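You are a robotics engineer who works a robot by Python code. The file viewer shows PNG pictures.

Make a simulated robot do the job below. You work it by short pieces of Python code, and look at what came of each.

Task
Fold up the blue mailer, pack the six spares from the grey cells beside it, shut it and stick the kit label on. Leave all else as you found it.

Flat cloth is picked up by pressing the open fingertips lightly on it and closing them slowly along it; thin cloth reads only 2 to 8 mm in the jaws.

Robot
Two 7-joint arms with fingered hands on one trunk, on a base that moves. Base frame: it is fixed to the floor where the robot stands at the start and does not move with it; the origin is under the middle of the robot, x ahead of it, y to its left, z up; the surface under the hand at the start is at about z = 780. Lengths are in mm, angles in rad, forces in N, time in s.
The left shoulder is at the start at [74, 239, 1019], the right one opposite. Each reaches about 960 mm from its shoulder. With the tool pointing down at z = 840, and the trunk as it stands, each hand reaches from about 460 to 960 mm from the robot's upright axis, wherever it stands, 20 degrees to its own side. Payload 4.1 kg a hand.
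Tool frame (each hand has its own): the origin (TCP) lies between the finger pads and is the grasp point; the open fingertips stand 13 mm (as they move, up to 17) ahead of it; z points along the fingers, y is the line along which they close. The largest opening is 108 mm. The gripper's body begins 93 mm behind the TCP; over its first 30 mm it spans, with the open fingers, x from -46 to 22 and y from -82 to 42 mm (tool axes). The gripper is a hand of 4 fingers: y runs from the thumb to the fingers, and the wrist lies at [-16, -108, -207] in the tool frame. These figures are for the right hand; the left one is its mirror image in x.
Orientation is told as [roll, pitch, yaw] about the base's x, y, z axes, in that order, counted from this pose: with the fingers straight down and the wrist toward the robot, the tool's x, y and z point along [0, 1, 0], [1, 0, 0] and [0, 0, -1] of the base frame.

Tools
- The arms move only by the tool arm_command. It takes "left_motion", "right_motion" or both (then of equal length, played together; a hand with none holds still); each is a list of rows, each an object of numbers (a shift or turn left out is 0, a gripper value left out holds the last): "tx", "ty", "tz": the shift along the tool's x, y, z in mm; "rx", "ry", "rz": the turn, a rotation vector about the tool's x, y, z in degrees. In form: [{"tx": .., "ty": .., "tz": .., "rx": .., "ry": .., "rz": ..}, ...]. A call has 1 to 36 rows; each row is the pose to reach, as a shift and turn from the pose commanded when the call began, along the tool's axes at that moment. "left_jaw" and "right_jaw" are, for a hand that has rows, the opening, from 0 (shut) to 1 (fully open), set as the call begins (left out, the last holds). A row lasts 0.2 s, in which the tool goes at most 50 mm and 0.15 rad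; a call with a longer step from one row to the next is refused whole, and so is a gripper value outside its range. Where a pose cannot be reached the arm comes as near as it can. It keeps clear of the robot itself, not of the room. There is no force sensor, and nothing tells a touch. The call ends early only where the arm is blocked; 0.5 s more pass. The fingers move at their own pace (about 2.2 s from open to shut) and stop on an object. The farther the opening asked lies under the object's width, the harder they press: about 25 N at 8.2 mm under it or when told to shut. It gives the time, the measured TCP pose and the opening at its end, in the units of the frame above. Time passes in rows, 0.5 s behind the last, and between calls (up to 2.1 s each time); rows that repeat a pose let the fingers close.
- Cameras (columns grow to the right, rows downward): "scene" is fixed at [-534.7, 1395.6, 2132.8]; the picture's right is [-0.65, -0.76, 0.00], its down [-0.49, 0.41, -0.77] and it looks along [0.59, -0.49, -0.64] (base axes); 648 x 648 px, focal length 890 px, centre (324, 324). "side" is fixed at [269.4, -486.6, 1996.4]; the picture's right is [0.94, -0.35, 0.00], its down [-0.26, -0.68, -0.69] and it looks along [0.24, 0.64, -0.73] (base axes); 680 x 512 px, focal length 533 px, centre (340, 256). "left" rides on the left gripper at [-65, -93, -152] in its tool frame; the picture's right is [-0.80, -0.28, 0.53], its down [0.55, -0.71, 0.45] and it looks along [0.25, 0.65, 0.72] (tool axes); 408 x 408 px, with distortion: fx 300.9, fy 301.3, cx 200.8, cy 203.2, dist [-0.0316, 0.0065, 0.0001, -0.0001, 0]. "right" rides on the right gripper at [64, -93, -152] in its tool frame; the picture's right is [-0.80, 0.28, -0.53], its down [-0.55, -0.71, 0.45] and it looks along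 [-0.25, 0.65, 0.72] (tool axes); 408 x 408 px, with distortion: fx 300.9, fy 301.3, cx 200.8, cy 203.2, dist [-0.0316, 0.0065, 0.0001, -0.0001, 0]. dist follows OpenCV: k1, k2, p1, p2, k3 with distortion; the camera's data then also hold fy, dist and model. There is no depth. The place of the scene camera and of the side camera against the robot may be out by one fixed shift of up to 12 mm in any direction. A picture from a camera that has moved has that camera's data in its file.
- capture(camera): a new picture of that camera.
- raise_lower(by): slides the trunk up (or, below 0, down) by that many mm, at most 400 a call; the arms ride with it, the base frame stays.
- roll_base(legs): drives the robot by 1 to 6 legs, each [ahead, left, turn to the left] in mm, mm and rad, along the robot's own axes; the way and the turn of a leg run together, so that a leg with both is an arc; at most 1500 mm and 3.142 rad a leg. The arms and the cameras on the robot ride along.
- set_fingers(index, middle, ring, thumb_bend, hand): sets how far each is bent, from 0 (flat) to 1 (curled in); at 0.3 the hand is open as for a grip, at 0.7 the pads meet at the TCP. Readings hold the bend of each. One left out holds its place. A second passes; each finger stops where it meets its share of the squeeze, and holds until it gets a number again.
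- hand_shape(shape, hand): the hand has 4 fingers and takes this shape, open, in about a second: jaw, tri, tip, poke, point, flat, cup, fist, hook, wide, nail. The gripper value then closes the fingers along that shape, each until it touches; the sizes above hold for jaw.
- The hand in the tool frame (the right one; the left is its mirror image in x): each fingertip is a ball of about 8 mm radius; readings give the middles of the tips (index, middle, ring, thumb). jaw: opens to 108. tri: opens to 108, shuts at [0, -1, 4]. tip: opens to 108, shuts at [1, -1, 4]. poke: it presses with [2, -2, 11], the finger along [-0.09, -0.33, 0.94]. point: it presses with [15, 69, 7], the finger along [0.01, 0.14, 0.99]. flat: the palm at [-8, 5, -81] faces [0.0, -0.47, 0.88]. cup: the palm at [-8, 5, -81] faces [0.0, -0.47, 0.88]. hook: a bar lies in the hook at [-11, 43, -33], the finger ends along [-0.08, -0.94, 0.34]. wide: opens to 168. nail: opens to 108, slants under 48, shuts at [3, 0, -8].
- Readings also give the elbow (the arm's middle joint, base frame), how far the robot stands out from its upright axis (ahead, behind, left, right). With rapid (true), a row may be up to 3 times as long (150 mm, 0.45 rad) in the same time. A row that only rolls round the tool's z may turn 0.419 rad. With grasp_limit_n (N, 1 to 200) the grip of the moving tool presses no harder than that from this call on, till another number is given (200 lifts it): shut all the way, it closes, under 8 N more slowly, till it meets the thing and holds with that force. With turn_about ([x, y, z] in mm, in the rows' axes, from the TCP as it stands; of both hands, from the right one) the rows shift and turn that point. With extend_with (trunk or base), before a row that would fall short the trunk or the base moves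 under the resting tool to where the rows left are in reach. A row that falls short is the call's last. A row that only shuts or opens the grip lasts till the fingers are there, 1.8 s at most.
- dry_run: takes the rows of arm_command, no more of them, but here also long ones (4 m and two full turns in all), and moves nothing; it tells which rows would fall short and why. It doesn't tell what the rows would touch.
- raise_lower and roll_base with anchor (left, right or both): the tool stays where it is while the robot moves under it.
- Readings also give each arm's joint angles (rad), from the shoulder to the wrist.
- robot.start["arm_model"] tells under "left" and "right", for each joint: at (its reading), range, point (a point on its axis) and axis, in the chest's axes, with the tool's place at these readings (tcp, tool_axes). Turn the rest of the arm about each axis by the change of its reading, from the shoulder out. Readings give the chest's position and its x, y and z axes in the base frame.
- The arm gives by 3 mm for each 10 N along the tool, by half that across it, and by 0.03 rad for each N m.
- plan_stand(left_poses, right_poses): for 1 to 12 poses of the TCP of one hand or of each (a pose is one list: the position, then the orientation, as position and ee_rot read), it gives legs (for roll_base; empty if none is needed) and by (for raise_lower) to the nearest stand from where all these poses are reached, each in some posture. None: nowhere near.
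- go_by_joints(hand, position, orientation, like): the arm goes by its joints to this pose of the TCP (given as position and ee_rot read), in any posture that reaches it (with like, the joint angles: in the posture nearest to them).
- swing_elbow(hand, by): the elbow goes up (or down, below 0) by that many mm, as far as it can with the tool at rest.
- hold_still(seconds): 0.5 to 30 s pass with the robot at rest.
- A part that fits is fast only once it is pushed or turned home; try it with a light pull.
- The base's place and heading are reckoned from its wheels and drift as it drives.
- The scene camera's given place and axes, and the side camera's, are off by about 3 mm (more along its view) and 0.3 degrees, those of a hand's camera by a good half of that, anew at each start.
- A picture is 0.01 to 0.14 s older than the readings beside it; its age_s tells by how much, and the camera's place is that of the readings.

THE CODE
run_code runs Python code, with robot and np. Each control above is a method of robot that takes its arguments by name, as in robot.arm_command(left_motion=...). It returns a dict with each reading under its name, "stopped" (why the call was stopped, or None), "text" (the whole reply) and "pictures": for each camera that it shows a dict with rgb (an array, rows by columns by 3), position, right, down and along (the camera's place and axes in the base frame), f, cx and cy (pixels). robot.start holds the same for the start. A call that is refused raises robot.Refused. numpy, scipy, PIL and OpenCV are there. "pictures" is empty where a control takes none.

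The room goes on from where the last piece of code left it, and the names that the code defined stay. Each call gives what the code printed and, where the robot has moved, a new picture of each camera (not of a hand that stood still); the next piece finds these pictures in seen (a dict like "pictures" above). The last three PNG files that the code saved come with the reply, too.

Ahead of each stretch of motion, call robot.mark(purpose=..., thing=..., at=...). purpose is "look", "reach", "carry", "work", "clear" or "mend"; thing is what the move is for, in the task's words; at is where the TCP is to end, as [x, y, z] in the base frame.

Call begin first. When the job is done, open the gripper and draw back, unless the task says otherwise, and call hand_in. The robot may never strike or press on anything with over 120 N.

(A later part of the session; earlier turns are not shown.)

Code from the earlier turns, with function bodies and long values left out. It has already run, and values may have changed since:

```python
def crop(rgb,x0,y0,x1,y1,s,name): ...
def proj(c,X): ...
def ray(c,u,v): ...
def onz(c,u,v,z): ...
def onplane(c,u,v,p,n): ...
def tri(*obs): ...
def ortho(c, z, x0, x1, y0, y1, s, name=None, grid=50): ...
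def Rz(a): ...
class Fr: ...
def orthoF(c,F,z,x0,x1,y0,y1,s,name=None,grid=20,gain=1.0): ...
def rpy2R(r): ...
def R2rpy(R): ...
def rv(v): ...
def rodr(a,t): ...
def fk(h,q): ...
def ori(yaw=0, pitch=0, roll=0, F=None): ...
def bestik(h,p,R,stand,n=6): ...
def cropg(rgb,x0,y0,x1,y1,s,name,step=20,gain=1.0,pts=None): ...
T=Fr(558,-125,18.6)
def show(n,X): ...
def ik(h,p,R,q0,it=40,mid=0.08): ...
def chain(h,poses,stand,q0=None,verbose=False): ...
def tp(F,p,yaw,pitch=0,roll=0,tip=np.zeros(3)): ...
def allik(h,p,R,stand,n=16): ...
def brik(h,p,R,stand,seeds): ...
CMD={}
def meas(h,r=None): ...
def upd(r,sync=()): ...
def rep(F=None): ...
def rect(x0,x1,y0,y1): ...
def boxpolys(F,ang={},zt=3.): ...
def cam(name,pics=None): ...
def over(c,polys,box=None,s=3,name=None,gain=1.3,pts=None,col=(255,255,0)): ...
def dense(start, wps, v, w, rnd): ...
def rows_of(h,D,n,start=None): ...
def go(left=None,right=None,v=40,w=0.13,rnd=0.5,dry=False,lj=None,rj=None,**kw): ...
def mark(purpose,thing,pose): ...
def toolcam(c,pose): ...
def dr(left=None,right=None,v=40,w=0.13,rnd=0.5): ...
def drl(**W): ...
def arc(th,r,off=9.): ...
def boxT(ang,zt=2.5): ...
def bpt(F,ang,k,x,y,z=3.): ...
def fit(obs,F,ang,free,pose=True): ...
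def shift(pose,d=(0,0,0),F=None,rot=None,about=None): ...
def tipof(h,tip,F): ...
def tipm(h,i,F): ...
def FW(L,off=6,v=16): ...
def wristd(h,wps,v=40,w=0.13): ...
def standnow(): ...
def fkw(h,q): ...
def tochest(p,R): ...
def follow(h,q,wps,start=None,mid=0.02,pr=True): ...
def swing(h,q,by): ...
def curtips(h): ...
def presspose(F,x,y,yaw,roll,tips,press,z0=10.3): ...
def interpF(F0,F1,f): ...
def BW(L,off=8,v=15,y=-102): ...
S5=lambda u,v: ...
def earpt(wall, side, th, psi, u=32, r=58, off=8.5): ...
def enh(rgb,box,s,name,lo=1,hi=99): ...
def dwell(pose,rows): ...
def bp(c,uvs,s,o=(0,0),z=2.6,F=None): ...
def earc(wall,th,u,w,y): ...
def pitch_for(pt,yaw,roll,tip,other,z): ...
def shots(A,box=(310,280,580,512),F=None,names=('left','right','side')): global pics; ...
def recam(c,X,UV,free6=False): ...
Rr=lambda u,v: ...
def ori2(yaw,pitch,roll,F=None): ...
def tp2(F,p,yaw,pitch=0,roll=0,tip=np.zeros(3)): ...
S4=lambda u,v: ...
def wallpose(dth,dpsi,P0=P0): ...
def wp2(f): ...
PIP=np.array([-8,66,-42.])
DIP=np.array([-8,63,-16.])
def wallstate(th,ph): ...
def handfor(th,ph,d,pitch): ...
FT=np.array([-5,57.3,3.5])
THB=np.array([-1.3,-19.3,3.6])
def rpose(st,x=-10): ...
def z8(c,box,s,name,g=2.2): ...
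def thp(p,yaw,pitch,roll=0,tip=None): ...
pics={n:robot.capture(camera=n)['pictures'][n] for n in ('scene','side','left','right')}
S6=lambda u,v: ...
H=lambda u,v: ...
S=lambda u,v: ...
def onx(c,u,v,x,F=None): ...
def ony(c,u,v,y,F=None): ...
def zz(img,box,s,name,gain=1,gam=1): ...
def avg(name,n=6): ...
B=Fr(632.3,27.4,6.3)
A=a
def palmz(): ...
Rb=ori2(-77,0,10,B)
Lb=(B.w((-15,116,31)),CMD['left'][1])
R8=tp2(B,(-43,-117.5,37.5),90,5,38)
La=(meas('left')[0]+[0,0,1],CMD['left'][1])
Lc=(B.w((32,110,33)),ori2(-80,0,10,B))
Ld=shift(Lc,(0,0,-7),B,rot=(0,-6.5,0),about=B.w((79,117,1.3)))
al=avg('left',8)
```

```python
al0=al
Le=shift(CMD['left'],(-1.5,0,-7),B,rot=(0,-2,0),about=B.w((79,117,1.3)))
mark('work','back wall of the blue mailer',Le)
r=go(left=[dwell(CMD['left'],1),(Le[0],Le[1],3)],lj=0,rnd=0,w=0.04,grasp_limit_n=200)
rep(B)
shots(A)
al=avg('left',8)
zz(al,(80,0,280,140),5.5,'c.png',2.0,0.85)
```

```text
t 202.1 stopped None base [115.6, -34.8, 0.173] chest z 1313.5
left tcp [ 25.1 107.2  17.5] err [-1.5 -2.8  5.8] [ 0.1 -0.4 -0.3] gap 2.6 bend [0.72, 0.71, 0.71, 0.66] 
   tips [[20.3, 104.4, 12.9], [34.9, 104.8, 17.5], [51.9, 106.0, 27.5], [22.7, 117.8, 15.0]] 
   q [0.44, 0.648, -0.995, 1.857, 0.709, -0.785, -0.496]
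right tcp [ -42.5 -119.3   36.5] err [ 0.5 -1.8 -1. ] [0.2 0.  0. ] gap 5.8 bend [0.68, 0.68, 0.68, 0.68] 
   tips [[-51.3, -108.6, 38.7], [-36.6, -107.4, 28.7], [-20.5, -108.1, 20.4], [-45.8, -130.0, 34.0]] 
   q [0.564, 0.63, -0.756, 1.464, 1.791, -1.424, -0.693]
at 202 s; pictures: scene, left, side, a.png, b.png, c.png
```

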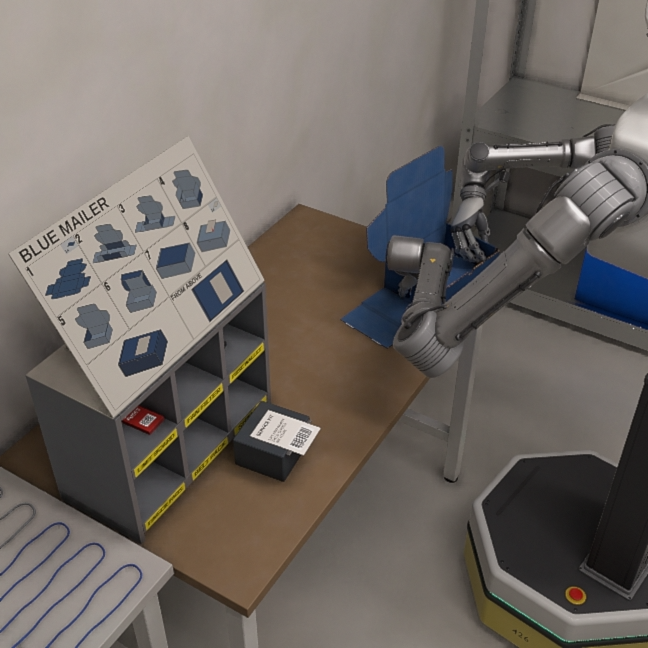

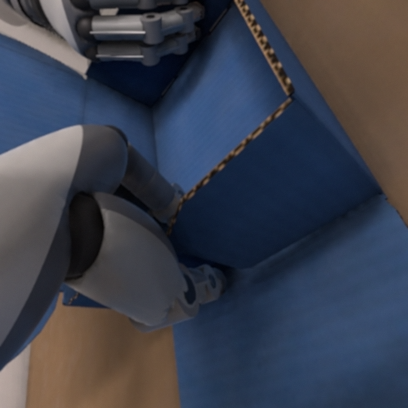

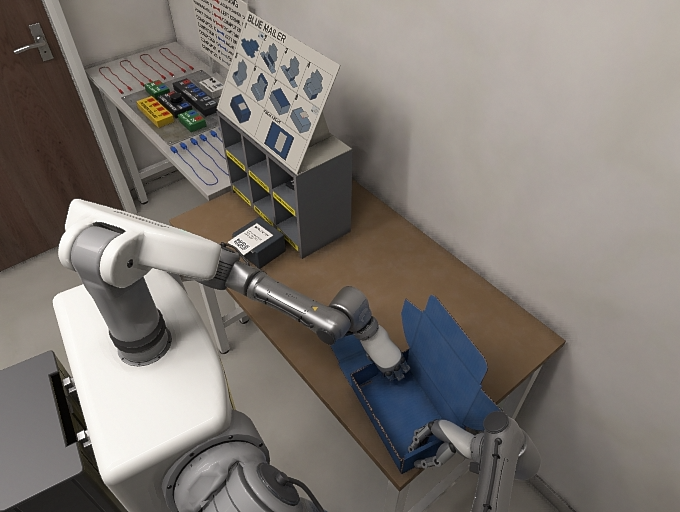

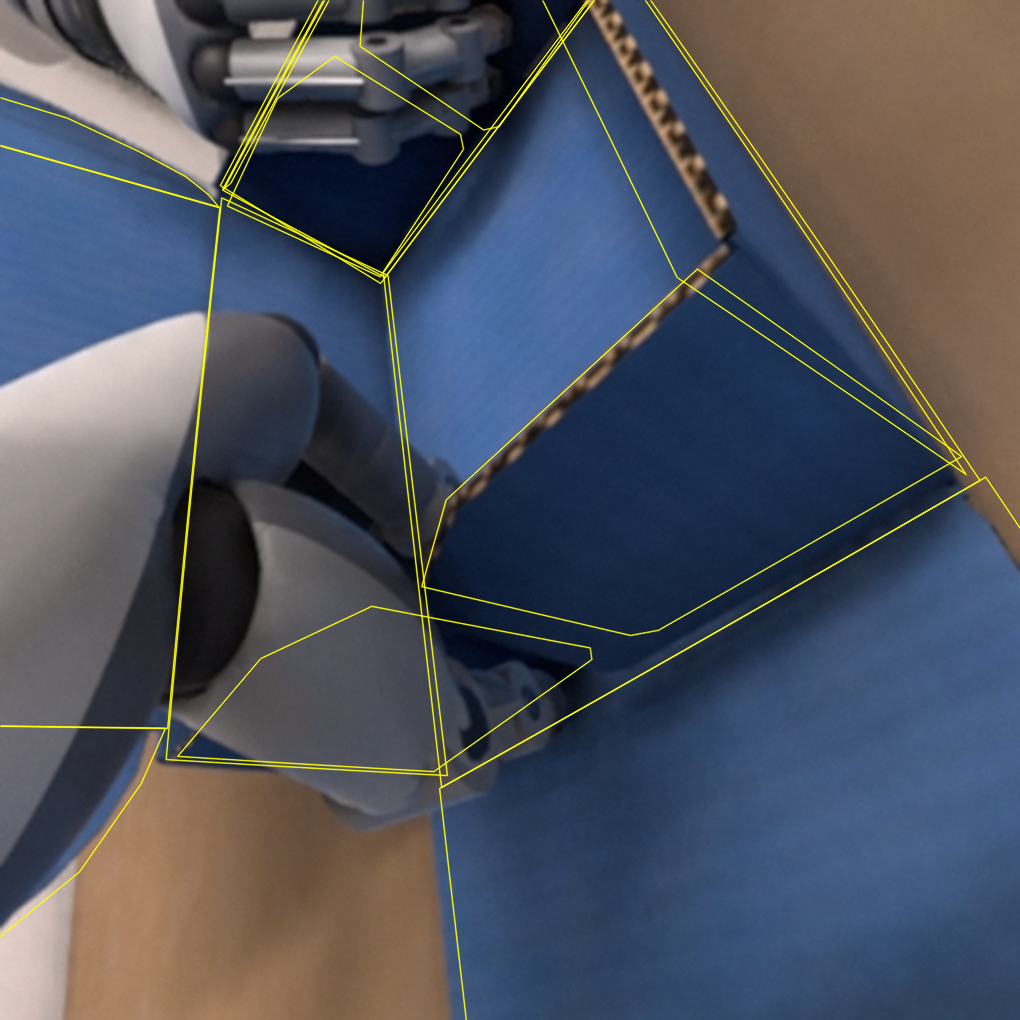

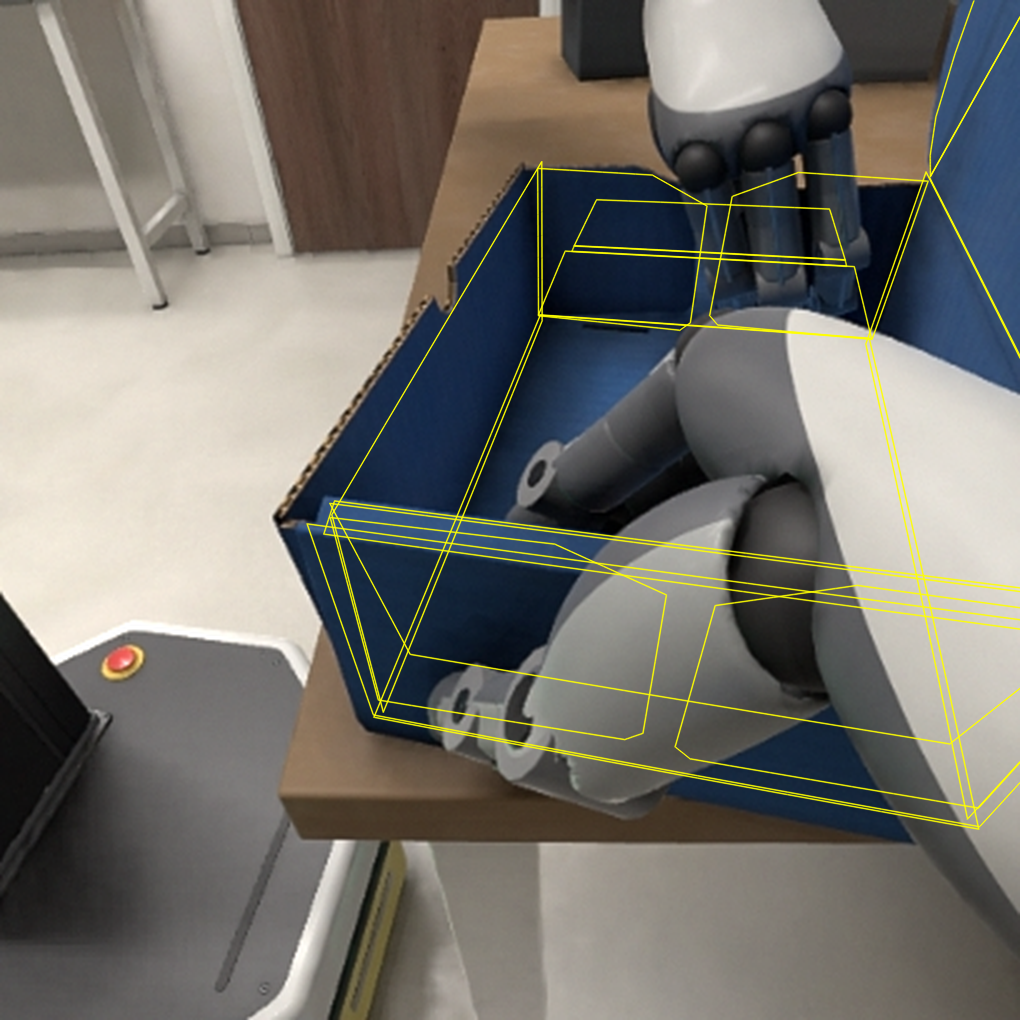

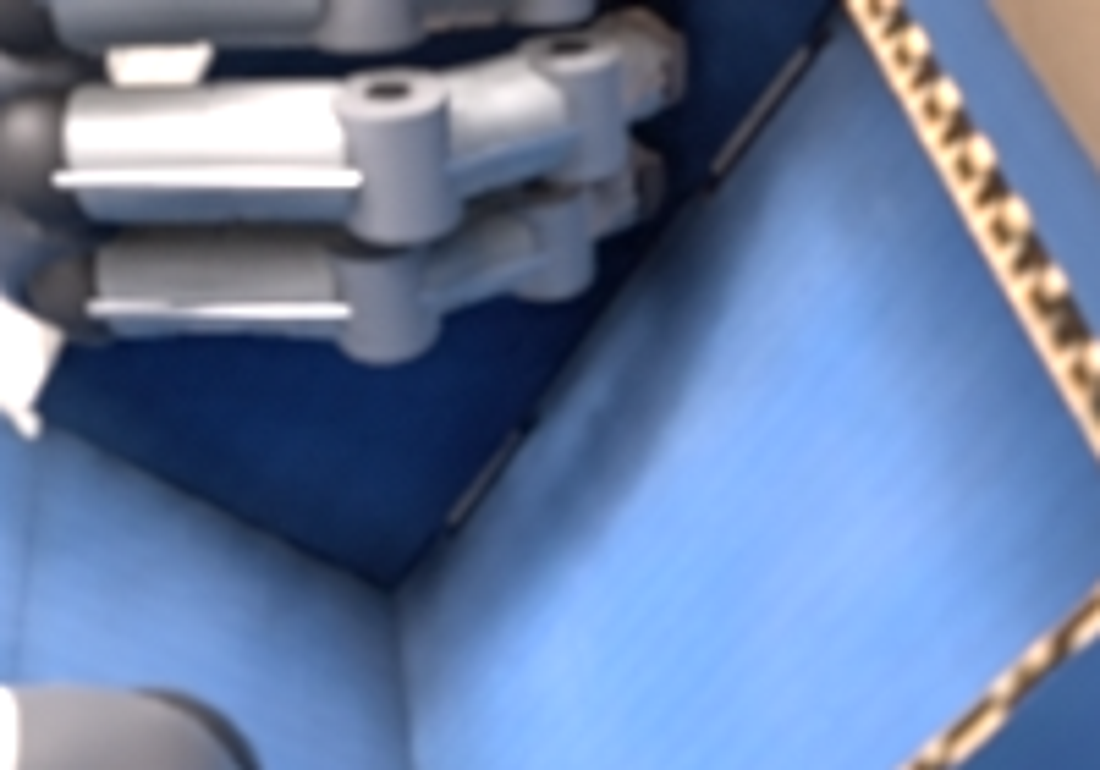

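```python
al=avg('left',16)
zz(al,(150,65,190,105),26,'a.png',3.0,0.75)
zz(al,(198,0,238,40),26,'b.png',3.0,0.75)
cl=cam('left',pics)
P0=proj(cl,B.w((42,-113,2.6)))
for d in np.eye(3): print(d,(proj(cl,B.w(np.array((42,-113,2.6))+d))-P0).round(3))
print(P0)
P0=proj(cl,B.w((-42,-113,2.6)))
for d in np.eye(3): print(d,(proj(cl,B.w(np.array((-42,-113,2.6))+d))-P0).round(3))
print(P0)
ar=avg('right',12)
zz(ar,(205,110,285,145),13,'c.png',2.5,0.75)
```

```text
[1. 0. 0.] [-0.515  0.683]
[0. 1. 0.] [0.095 0.525]
[0. 0. 1.] [-0.75  -0.441]
[171.76263456  88.57654892]
[1. 0. 0.] [-0.697  0.916]
[0. 1. 0.] [0.217 0.469]
[0. 0. 1.] [-0.771 -0.648]
[222.24056165  21.96779705]
at 202 s; pictures: a.png, b.png, c.png
```

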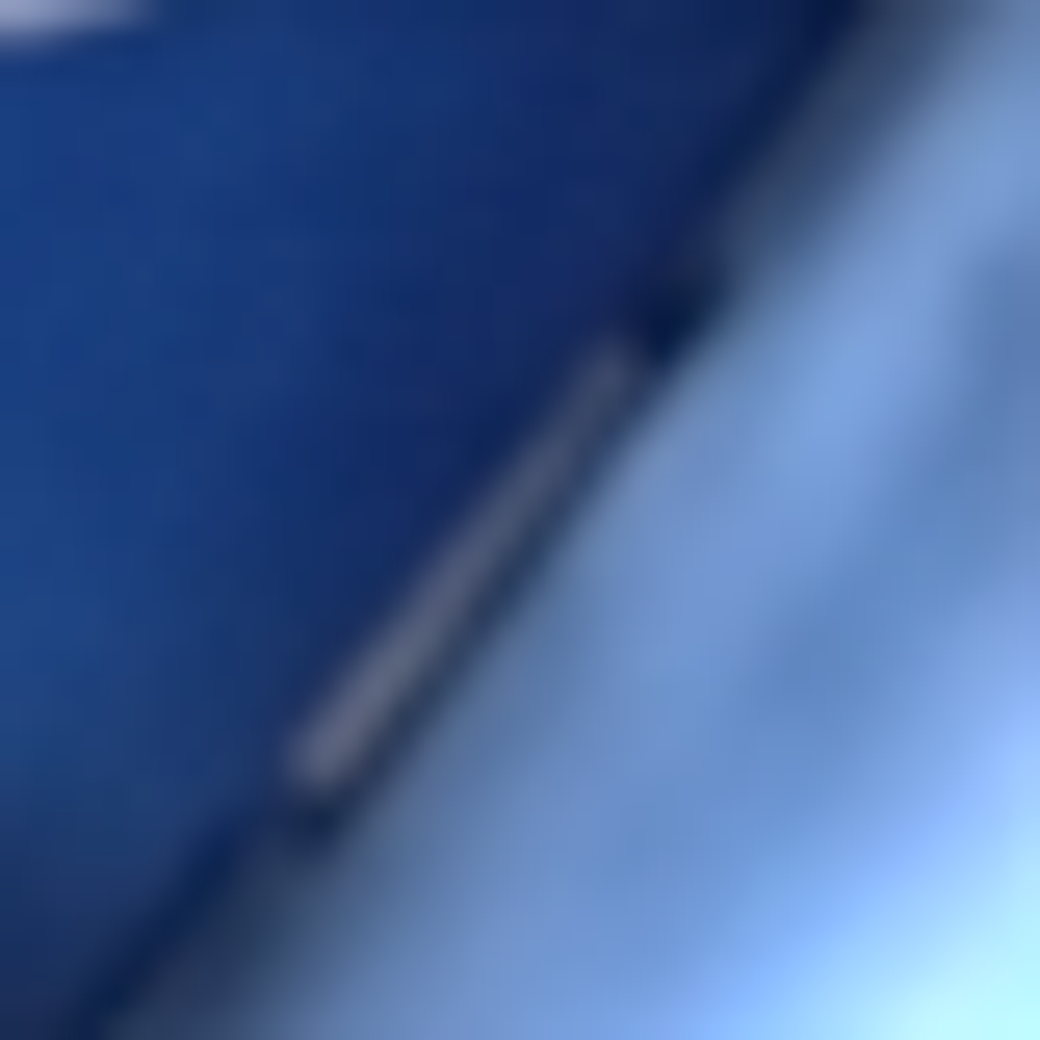

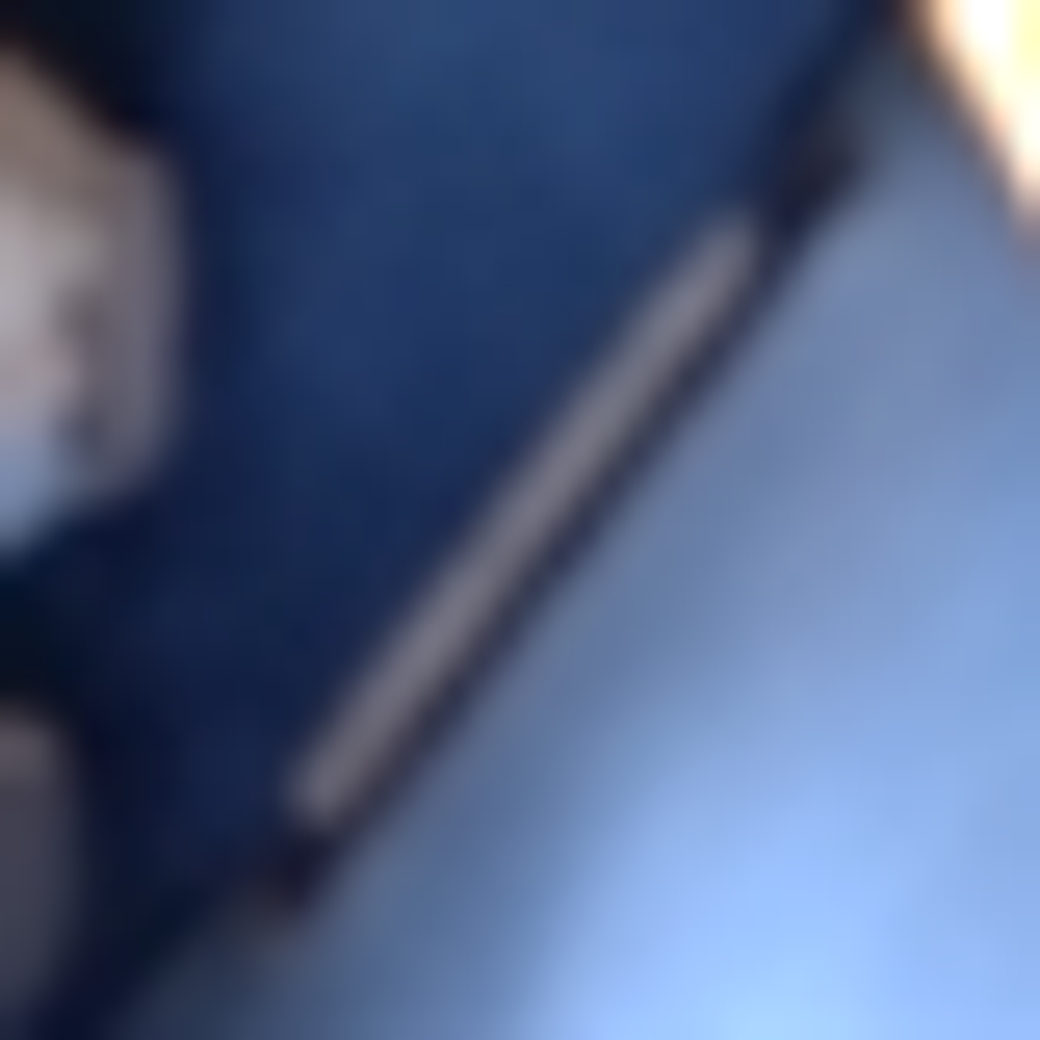

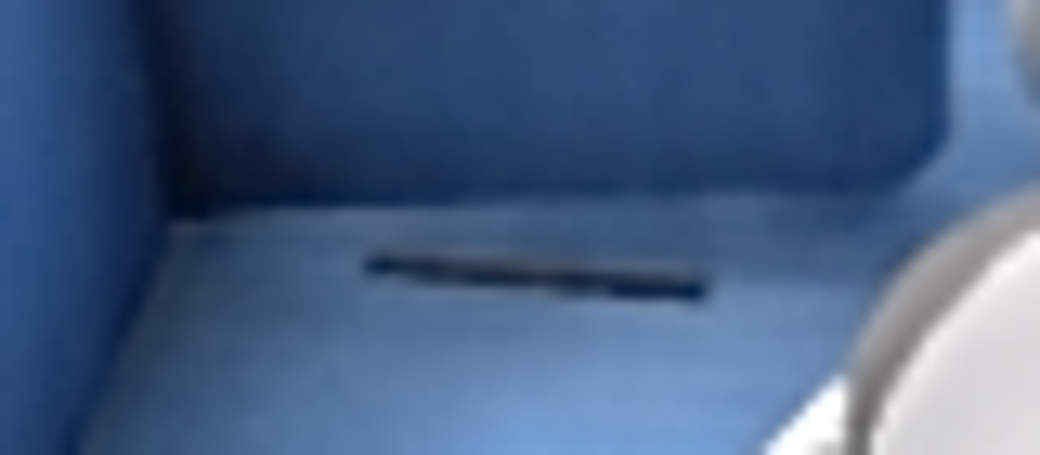

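```python
al0=al
R9a=shift(CMD['right'],(0,0.5,-3),B)
R9=shift(R9a,(0.5,1.0,-8),B,rot=(0,4.2,0))
mark('work','right side wall of the blue mailer',R9)
r=go(right=[(R9a[0],R9a[1],2),(R9[0],R9[1],1.6)],rnd=0,w=0.02)
rep(B);print('palm',palmz())
shots(A)
al=avg('left',12)
zz(al,(80,0,280,140),5.5,'a.png',2.0,0.85)
zz(al,(198,0,238,40),26,'c.png',3.0,0.75)
```

```text
t 204.0 stopped None base [115.5, -34.8, 0.173] chest z 1313.3
left tcp [ 26.  106.4  15.8] err [-0.5 -3.6  4.1] [-0.  -0.4 -0.2] gap 2.7 bend [0.72, 0.71, 0.71, 0.66] 
   tips [[19.6, 102.5, 11.4], [39.0, 104.4, 16.0], [52.8, 105.3, 25.8], [23.6, 117.0, 13.3]] 
   q [0.443, 0.646, -0.995, 1.848, 0.716, -0.782, -0.501]
right tcp [ -40.4 -116.6   33.3] err [ 2.1 -0.6  6.8] [-0.1 -3.1  0.7] gap 6.3 bend [0.7, 0.7, 0.69, 0.67] 
   tips [[-50.0, -107.2, 36.6], [-34.1, -107.3, 24.9], [-19.8, -106.8, 17.4], [-43.0, -129.9, 30.5]] 
   q [0.583, 0.602, -0.763, 1.401, 1.796, -1.449, -0.716]
palm [  42.8 -122.8   72.3]
at 204 s; pictures: scene, right, side, b.png, a.png, c.png
```

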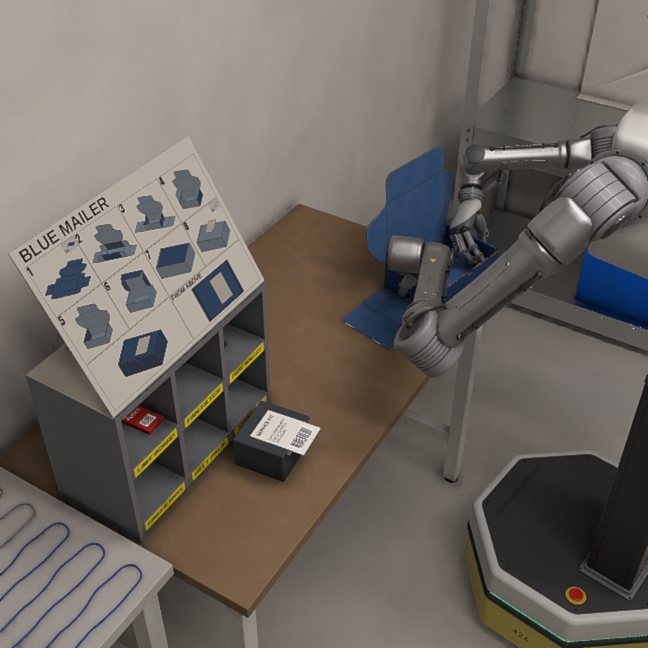

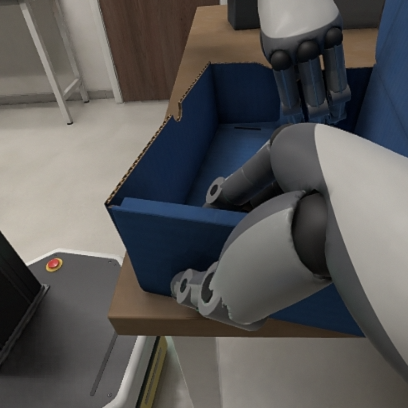

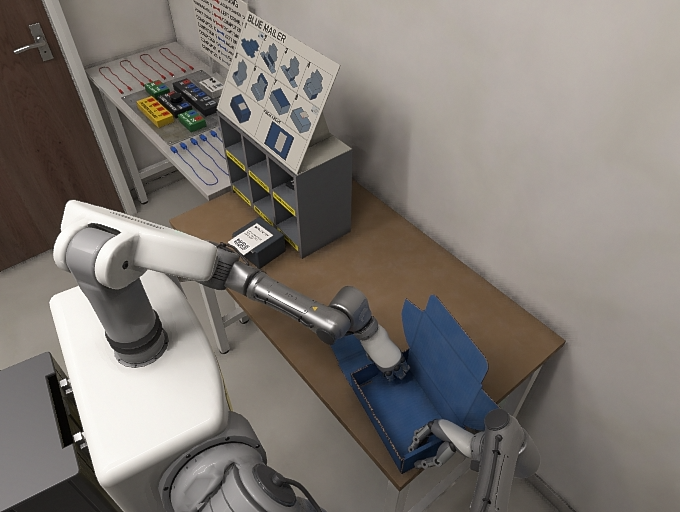

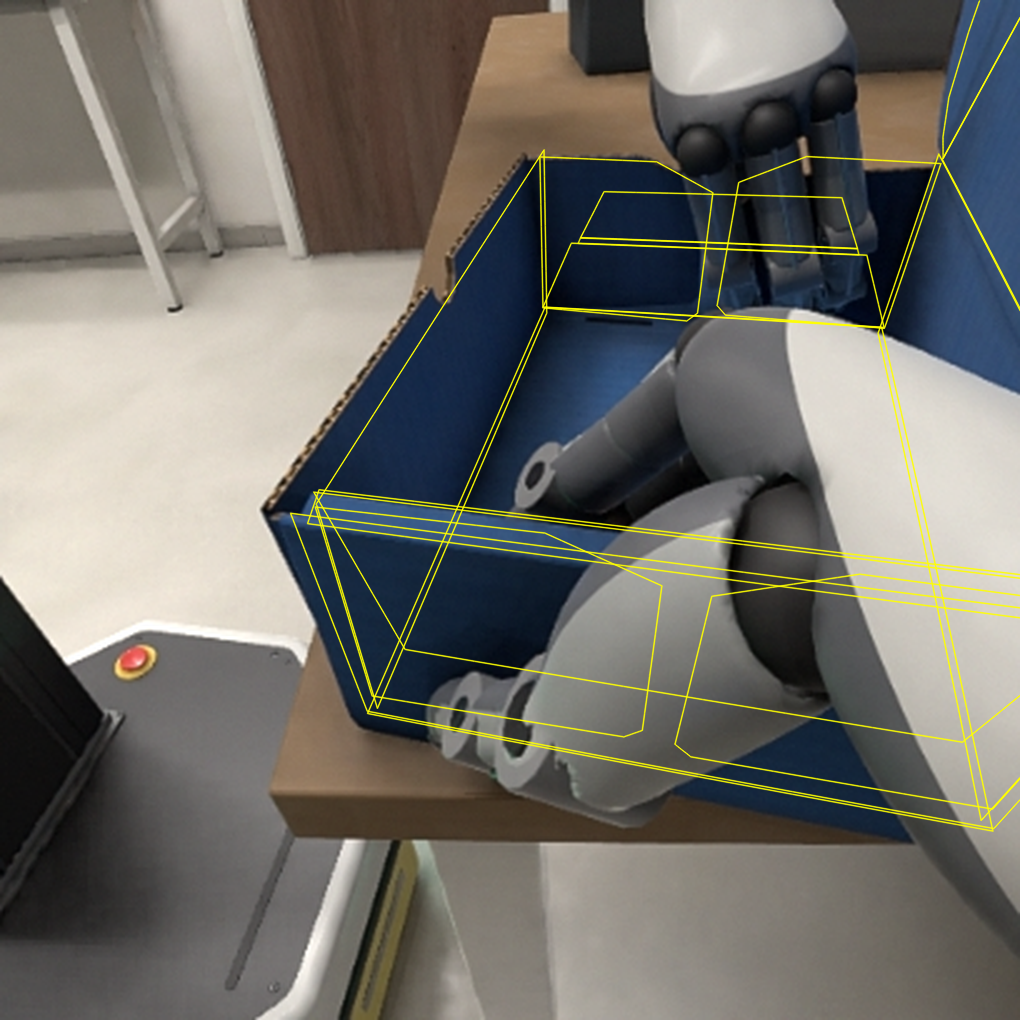

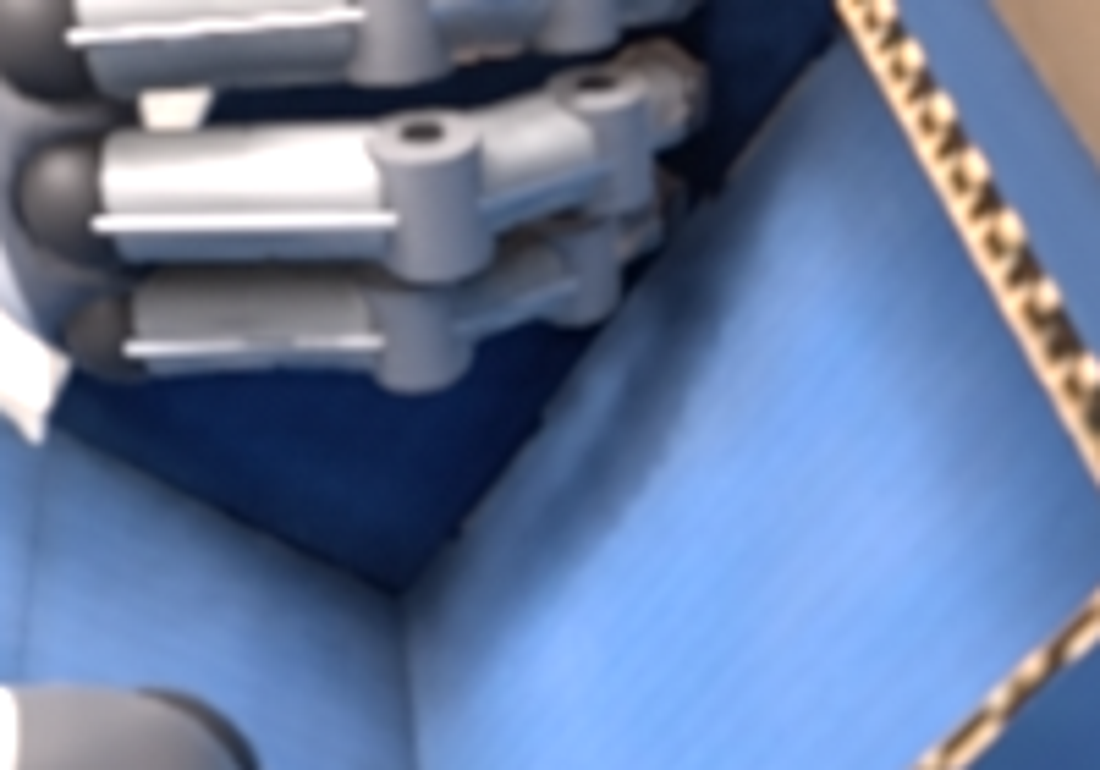

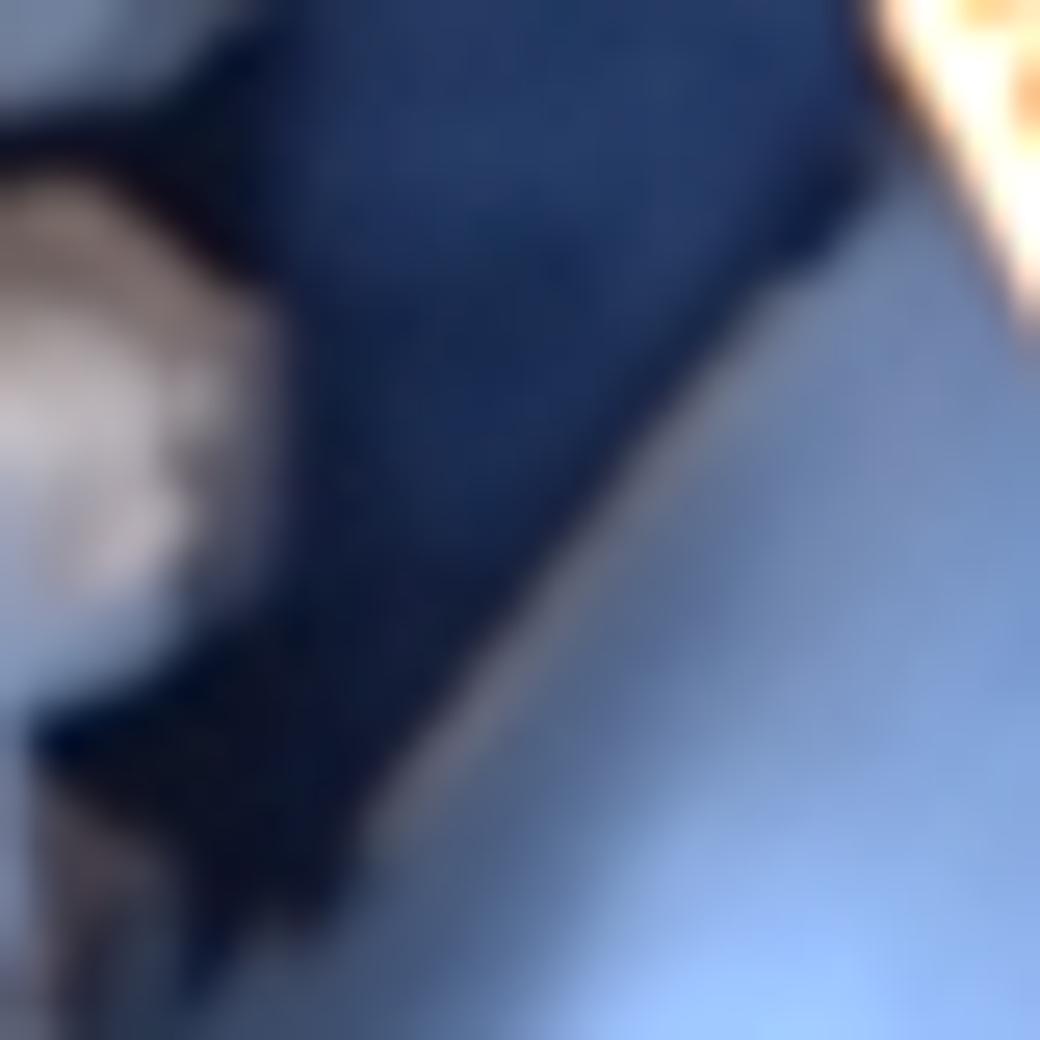

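```python
R10=shift(CMD['right'],(0,0.3,-1.6),B,rot=(0,0.8,0))
mark('work','right side wall of the blue mailer',R10)
r=go(right=[(R10[0],R10[1],0.9)],rnd=0,w=0.02)
print('palm',palmz())
al1=avg('left',8)
zz(al1,(80,0,280,140),5.5,'a.png',2.0,0.85)
pm,Rm=meas('right')
R11=shift((pm,Rm),(-1,0,7),B,rot=(0,-2,0))
r=go(right=[dwell(CMD['right'],1),(R11[0],R11[1],5)],rnd=0,w=0.05,rj=0.22,grasp_limit_n=200)
rep(B);print('palm',palmz())
shots(A,names=('left','right'))
al=avg('left',12)
zz(al1,(80,0,280,140),5.5,'a.png',2.0,0.85)
zz(al,(80,0,280,140),5.5,'c.png',2.0,0.85)
```

```text
palm [  43.1 -122.6   72.1]
t 207.2 stopped None base [115.6, -34.8, 0.173] chest z 1315.2
left tcp [ 25.9 106.2  15.7] err [-0.7 -3.8  4. ] [-0.  -0.3 -0.2] gap 2.7 bend [0.72, 0.71, 0.71, 0.66] 
   tips [[19.4, 102.3, 11.3], [37.5, 104.6, 17.1], [52.0, 105.8, 25.0], [23.5, 116.8, 13.2]] 
   q [0.44, 0.649, -0.993, 1.859, 0.71, -0.787, -0.494]
right tcp [ -41.2 -117.3   40.2] err [-0.1 -1.   0.1] [-0.2  0.2 -0.1] gap 24.1 bend [0.62, 0.62, 0.61, 0.61] 
   tips [[-49.4, -98.2, 43.2], [-35.3, -98.0, 32.8], [-19.0, -96.9, 25.4], [-42.3, -136.7, 36.9]] 
   q [0.576, 0.641, -0.777, 1.478, 1.792, -1.408, -0.691]
palm [  40.7 -123.5   81.8]
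at 207 s; pictures: scene, right, side, b.png, a.png, c.png
```

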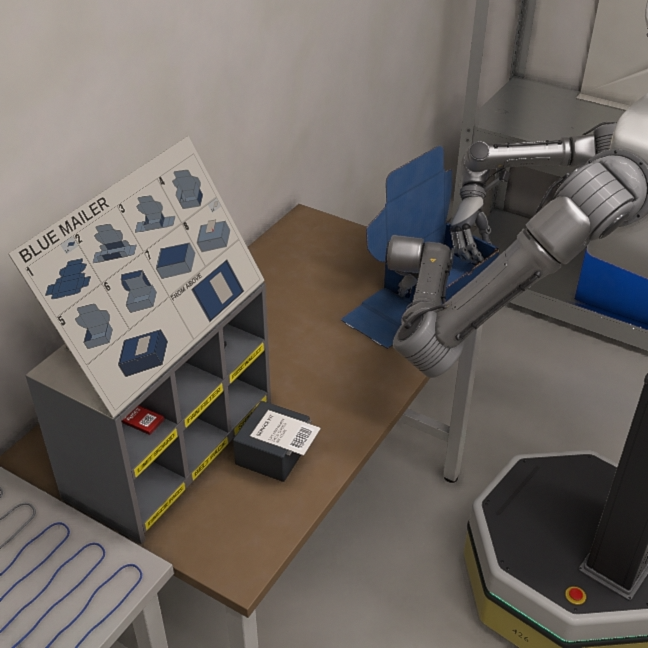

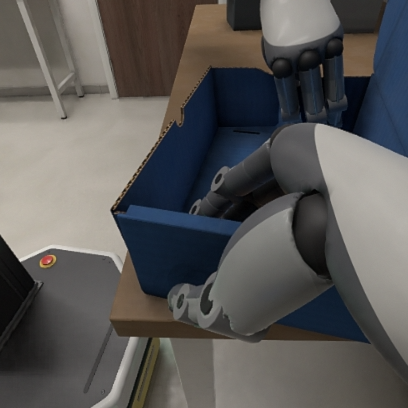

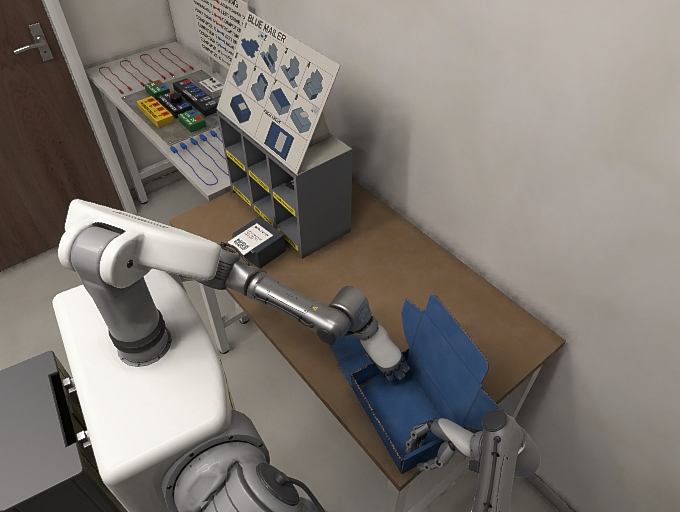

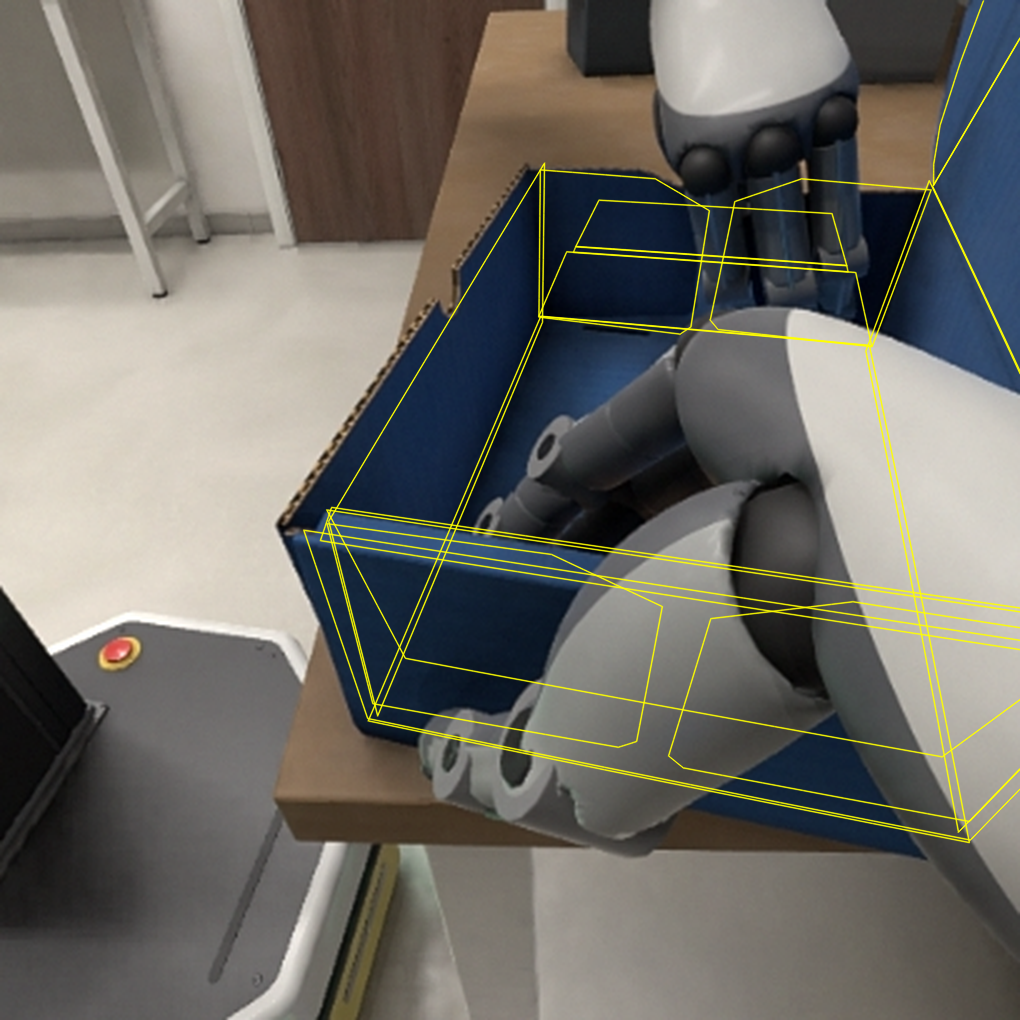

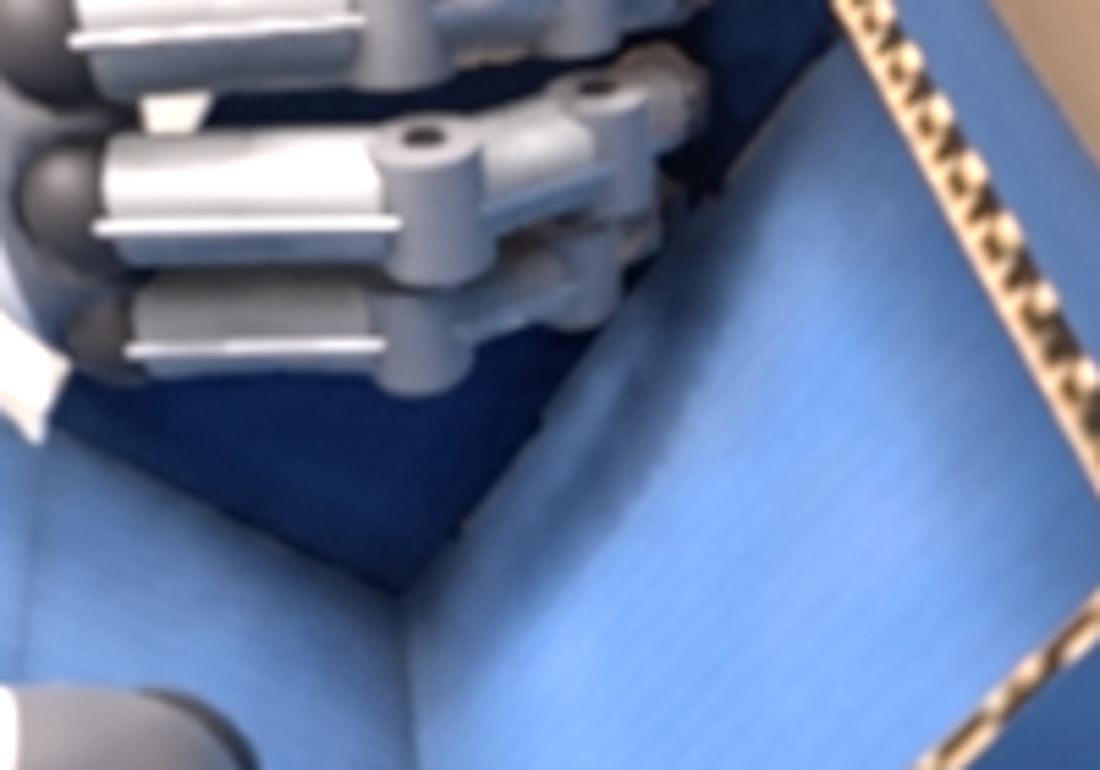

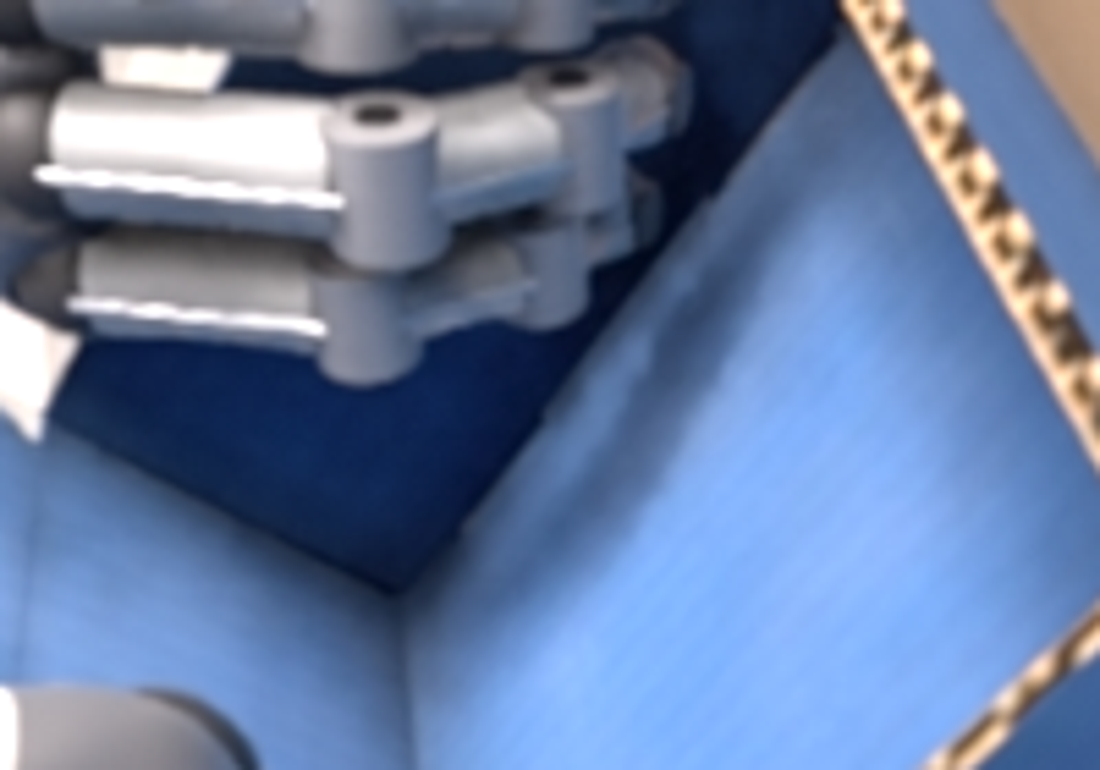

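```python
def TB(cx,cy,rel):
    o=T.w((cx,cy,0)); return Fr(o[0],o[1],np.degrees(T.a)+rel)
print('B in T',T.l(B.o),np.degrees(B.a-T.a), 'robot in T',T.l([115.6,-34.8,780]))
import io,contextlib
def tst(h,wps,v=50,w=0.15):
    try:
        go(**{h:wps},dry=True,v=v,w=w)
    except Exception as e: print('ERR',e)
for rel,cy in ((35,180),(42,190)):
  for roll in (0,20,38):
    F=TB(113,cy,rel); P=tp2(F,(-42,-116,38),90,5,roll)
    print(rel,roll,T.l(P[0]).round(0),wristd('right',P) if callable(wristd) else '');tst('right',[P])
```

```text
B in T [119.0285916 120.741229    0.       ] -12.3 robot in T [-390.52261489  226.59630902    0.        ]
Traceback (most recent call last):
  File "code140", line 13, in <module>
    print(rel,roll,T.l(P[0]).round(0),wristd('right',P) if callable(wristd) else '');tst('right',[P])
                                      ~~~~~~^^^^^^^^^^^
  File "code35", line 4, in wristd
    D=dense(CMD[h],wps,v,w,0.5);_,ps=rows_of(h,D,max(2,int(np.ceil(D[2]))))
  File "code15", line 11, in dense
    q=Rot.from_matrix(wp[1]); d=max(np.linalg.norm(wp[0]-ps[-1])/vv,(q*qs[-1].inv()).magnitude()/w,1e-3)
ValueError: Expected `matrix` to have shape (3, 3) or (N, 3, 3), got ()
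at 207 s; pictures: none, as the robot has not moved
```

```python
for rel,cy in ((35,180),(42,190)):
  for roll in (0,20,38):
    F=TB(113,cy,rel); P=tp2(F,(-42,-116,38),90,5,roll)
    print(rel,roll,T.l(P[0]).round(0));tst('right',[P])
```

```text
35 0 [145.  61.  38.]
rows 10 every row is in reach
right fingertips at the last pose, as now bent (base frame): [[655.0, -17.0, 815.0], [666.0, -2.0, 815.0], [676.0, 12.0, 820.0], [692.0, -32.0, 813.0]]
35 20 [145.  61.  38.]
rows 9 every row is in reach
right fingertips at the last pose, as now bent (base frame): [[655.0, -17.0, 819.0], [666.0, -3.0, 812.0], [675.0, 11.0, 810.0], [691.0, -33.0, 813.0]]
35 38 [145.  61.  38.]
rows 8 right hand would fall short: row 6, 7, 8 (row 6: the arm is stretched; short by 12.0 mm and 0.087 rad; the last pose is in reach with the trunk moved by -100.0 mm; with extend_with the robot looks for a place from which the rows are in reach)
right fingertips at the last pose, as now bent (base frame): [[655.0, -17.0, 822.0], [664.0, -5.0, 810.0], [673.0, 9.0, 803.0], [691.0, -35.0, 813.0]]
42 0 [159.  76.  38.]
rows 11 every row is in reach
right fingertips at the last pose, as now bent (base frame): [[664.0, -1.0, 815.0], [673.0, 16.0, 815.0], [681.0, 31.0, 820.0], [702.0, -11.0, 813.0]]
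42 20 [159.  76.  38.]
rows 10 every row is in reach
right fingertips at the last pose, as now bent (base frame): [[663.0, -1.0, 819.0], [672.0, 14.0, 812.0], [680.0, 30.0, 810.0], [702.0, -13.0, 813.0]]
42 38 [159.  76.  38.]
rows 9 right hand would fall short: row 6, 7, 8, 9 (row 6: the arm is stretched; short by 11.0 mm and 0.07 rad; the last pose is in reach with the trunk moved by -150.0 mm; with extend_with the robot looks for a place from which the rows are in reach)
right fingertips at the last pose, as now bent (base frame): [[664.0, -1.0, 821.0], [671.0, 12.0, 810.0], [678.0, 27.0, 803.0], [701.0, -14.0, 813.0]]
at 207 s; pictures: scene, side
```

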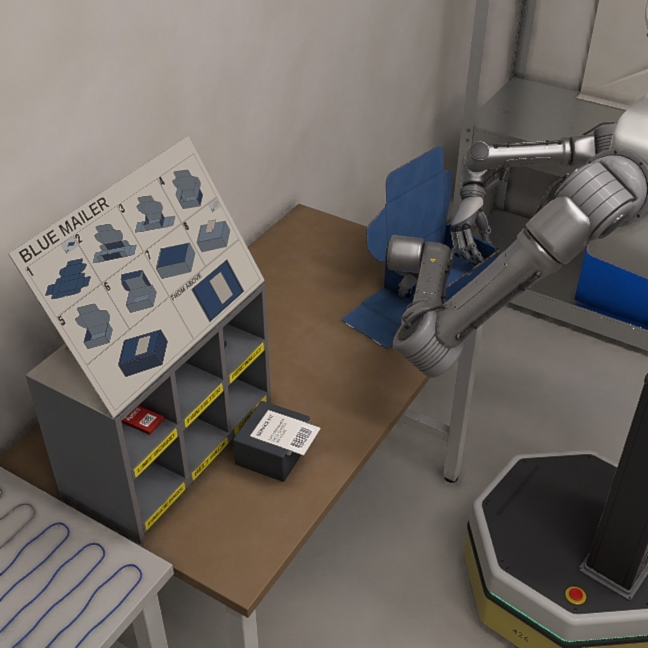

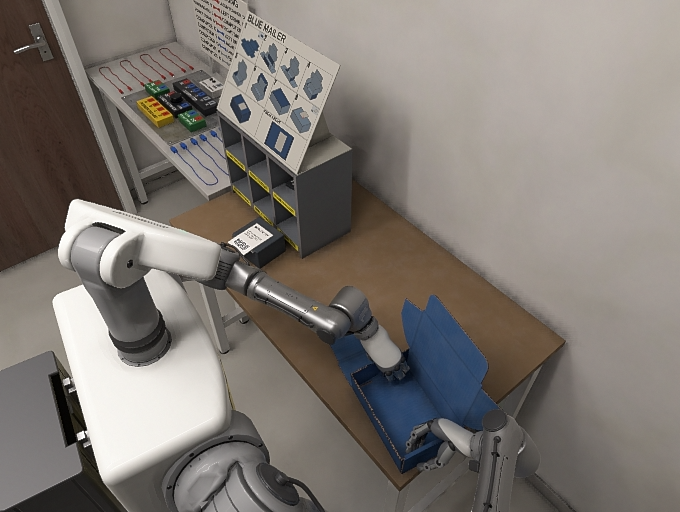

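```python
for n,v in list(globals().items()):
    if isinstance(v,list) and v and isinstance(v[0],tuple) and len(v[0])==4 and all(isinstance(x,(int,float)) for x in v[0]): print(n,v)
print('PIP',PIP,'DIP',DIP,'FT',FT,'THB',THB)
for st in [(0,0,55,45),(12,3,55,45),(40,10,52,45),(65,20,50,45),(87,35,48,45),(89,48,48,45),(89,62,48,44),(89,90,50,34),(89,115,56,24),(89,140,56,14),(89,160,56,8)]:
    t,i,th=handfor(*st); print(st,'tcp',t.round(0),'part',i,'thumb',th.round(0))
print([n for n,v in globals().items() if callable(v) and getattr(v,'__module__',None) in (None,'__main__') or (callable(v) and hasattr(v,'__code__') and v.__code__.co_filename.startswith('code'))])
```

```text
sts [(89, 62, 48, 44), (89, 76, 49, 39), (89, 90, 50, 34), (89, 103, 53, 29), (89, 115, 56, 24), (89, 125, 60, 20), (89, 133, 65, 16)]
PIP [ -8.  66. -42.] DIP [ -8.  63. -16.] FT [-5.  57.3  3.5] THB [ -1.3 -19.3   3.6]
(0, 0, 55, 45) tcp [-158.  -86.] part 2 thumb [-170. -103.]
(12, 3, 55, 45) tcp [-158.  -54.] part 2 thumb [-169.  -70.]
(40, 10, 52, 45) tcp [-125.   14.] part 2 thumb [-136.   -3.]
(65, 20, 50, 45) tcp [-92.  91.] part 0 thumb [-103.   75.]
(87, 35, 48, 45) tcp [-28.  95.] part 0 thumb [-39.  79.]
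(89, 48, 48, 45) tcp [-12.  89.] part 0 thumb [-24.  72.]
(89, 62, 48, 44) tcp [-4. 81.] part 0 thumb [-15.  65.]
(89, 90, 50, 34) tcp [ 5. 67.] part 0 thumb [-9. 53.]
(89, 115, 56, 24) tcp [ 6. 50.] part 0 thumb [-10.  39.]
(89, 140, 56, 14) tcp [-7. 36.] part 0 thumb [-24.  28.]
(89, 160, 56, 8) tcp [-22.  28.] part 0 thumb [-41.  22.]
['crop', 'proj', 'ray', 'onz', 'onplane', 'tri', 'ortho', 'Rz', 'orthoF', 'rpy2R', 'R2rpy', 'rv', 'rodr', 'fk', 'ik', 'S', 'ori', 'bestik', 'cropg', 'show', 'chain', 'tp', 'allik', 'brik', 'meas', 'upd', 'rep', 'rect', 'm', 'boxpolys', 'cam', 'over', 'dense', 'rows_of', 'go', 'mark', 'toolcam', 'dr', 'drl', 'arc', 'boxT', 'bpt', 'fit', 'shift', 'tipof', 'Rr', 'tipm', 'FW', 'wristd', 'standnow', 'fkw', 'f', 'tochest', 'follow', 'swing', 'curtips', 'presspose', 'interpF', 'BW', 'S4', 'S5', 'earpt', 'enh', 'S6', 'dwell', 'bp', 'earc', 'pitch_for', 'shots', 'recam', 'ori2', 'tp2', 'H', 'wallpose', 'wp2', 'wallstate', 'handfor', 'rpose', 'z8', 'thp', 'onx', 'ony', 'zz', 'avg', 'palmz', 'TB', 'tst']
at 207 s; pictures: none, as the robot has not moved
```

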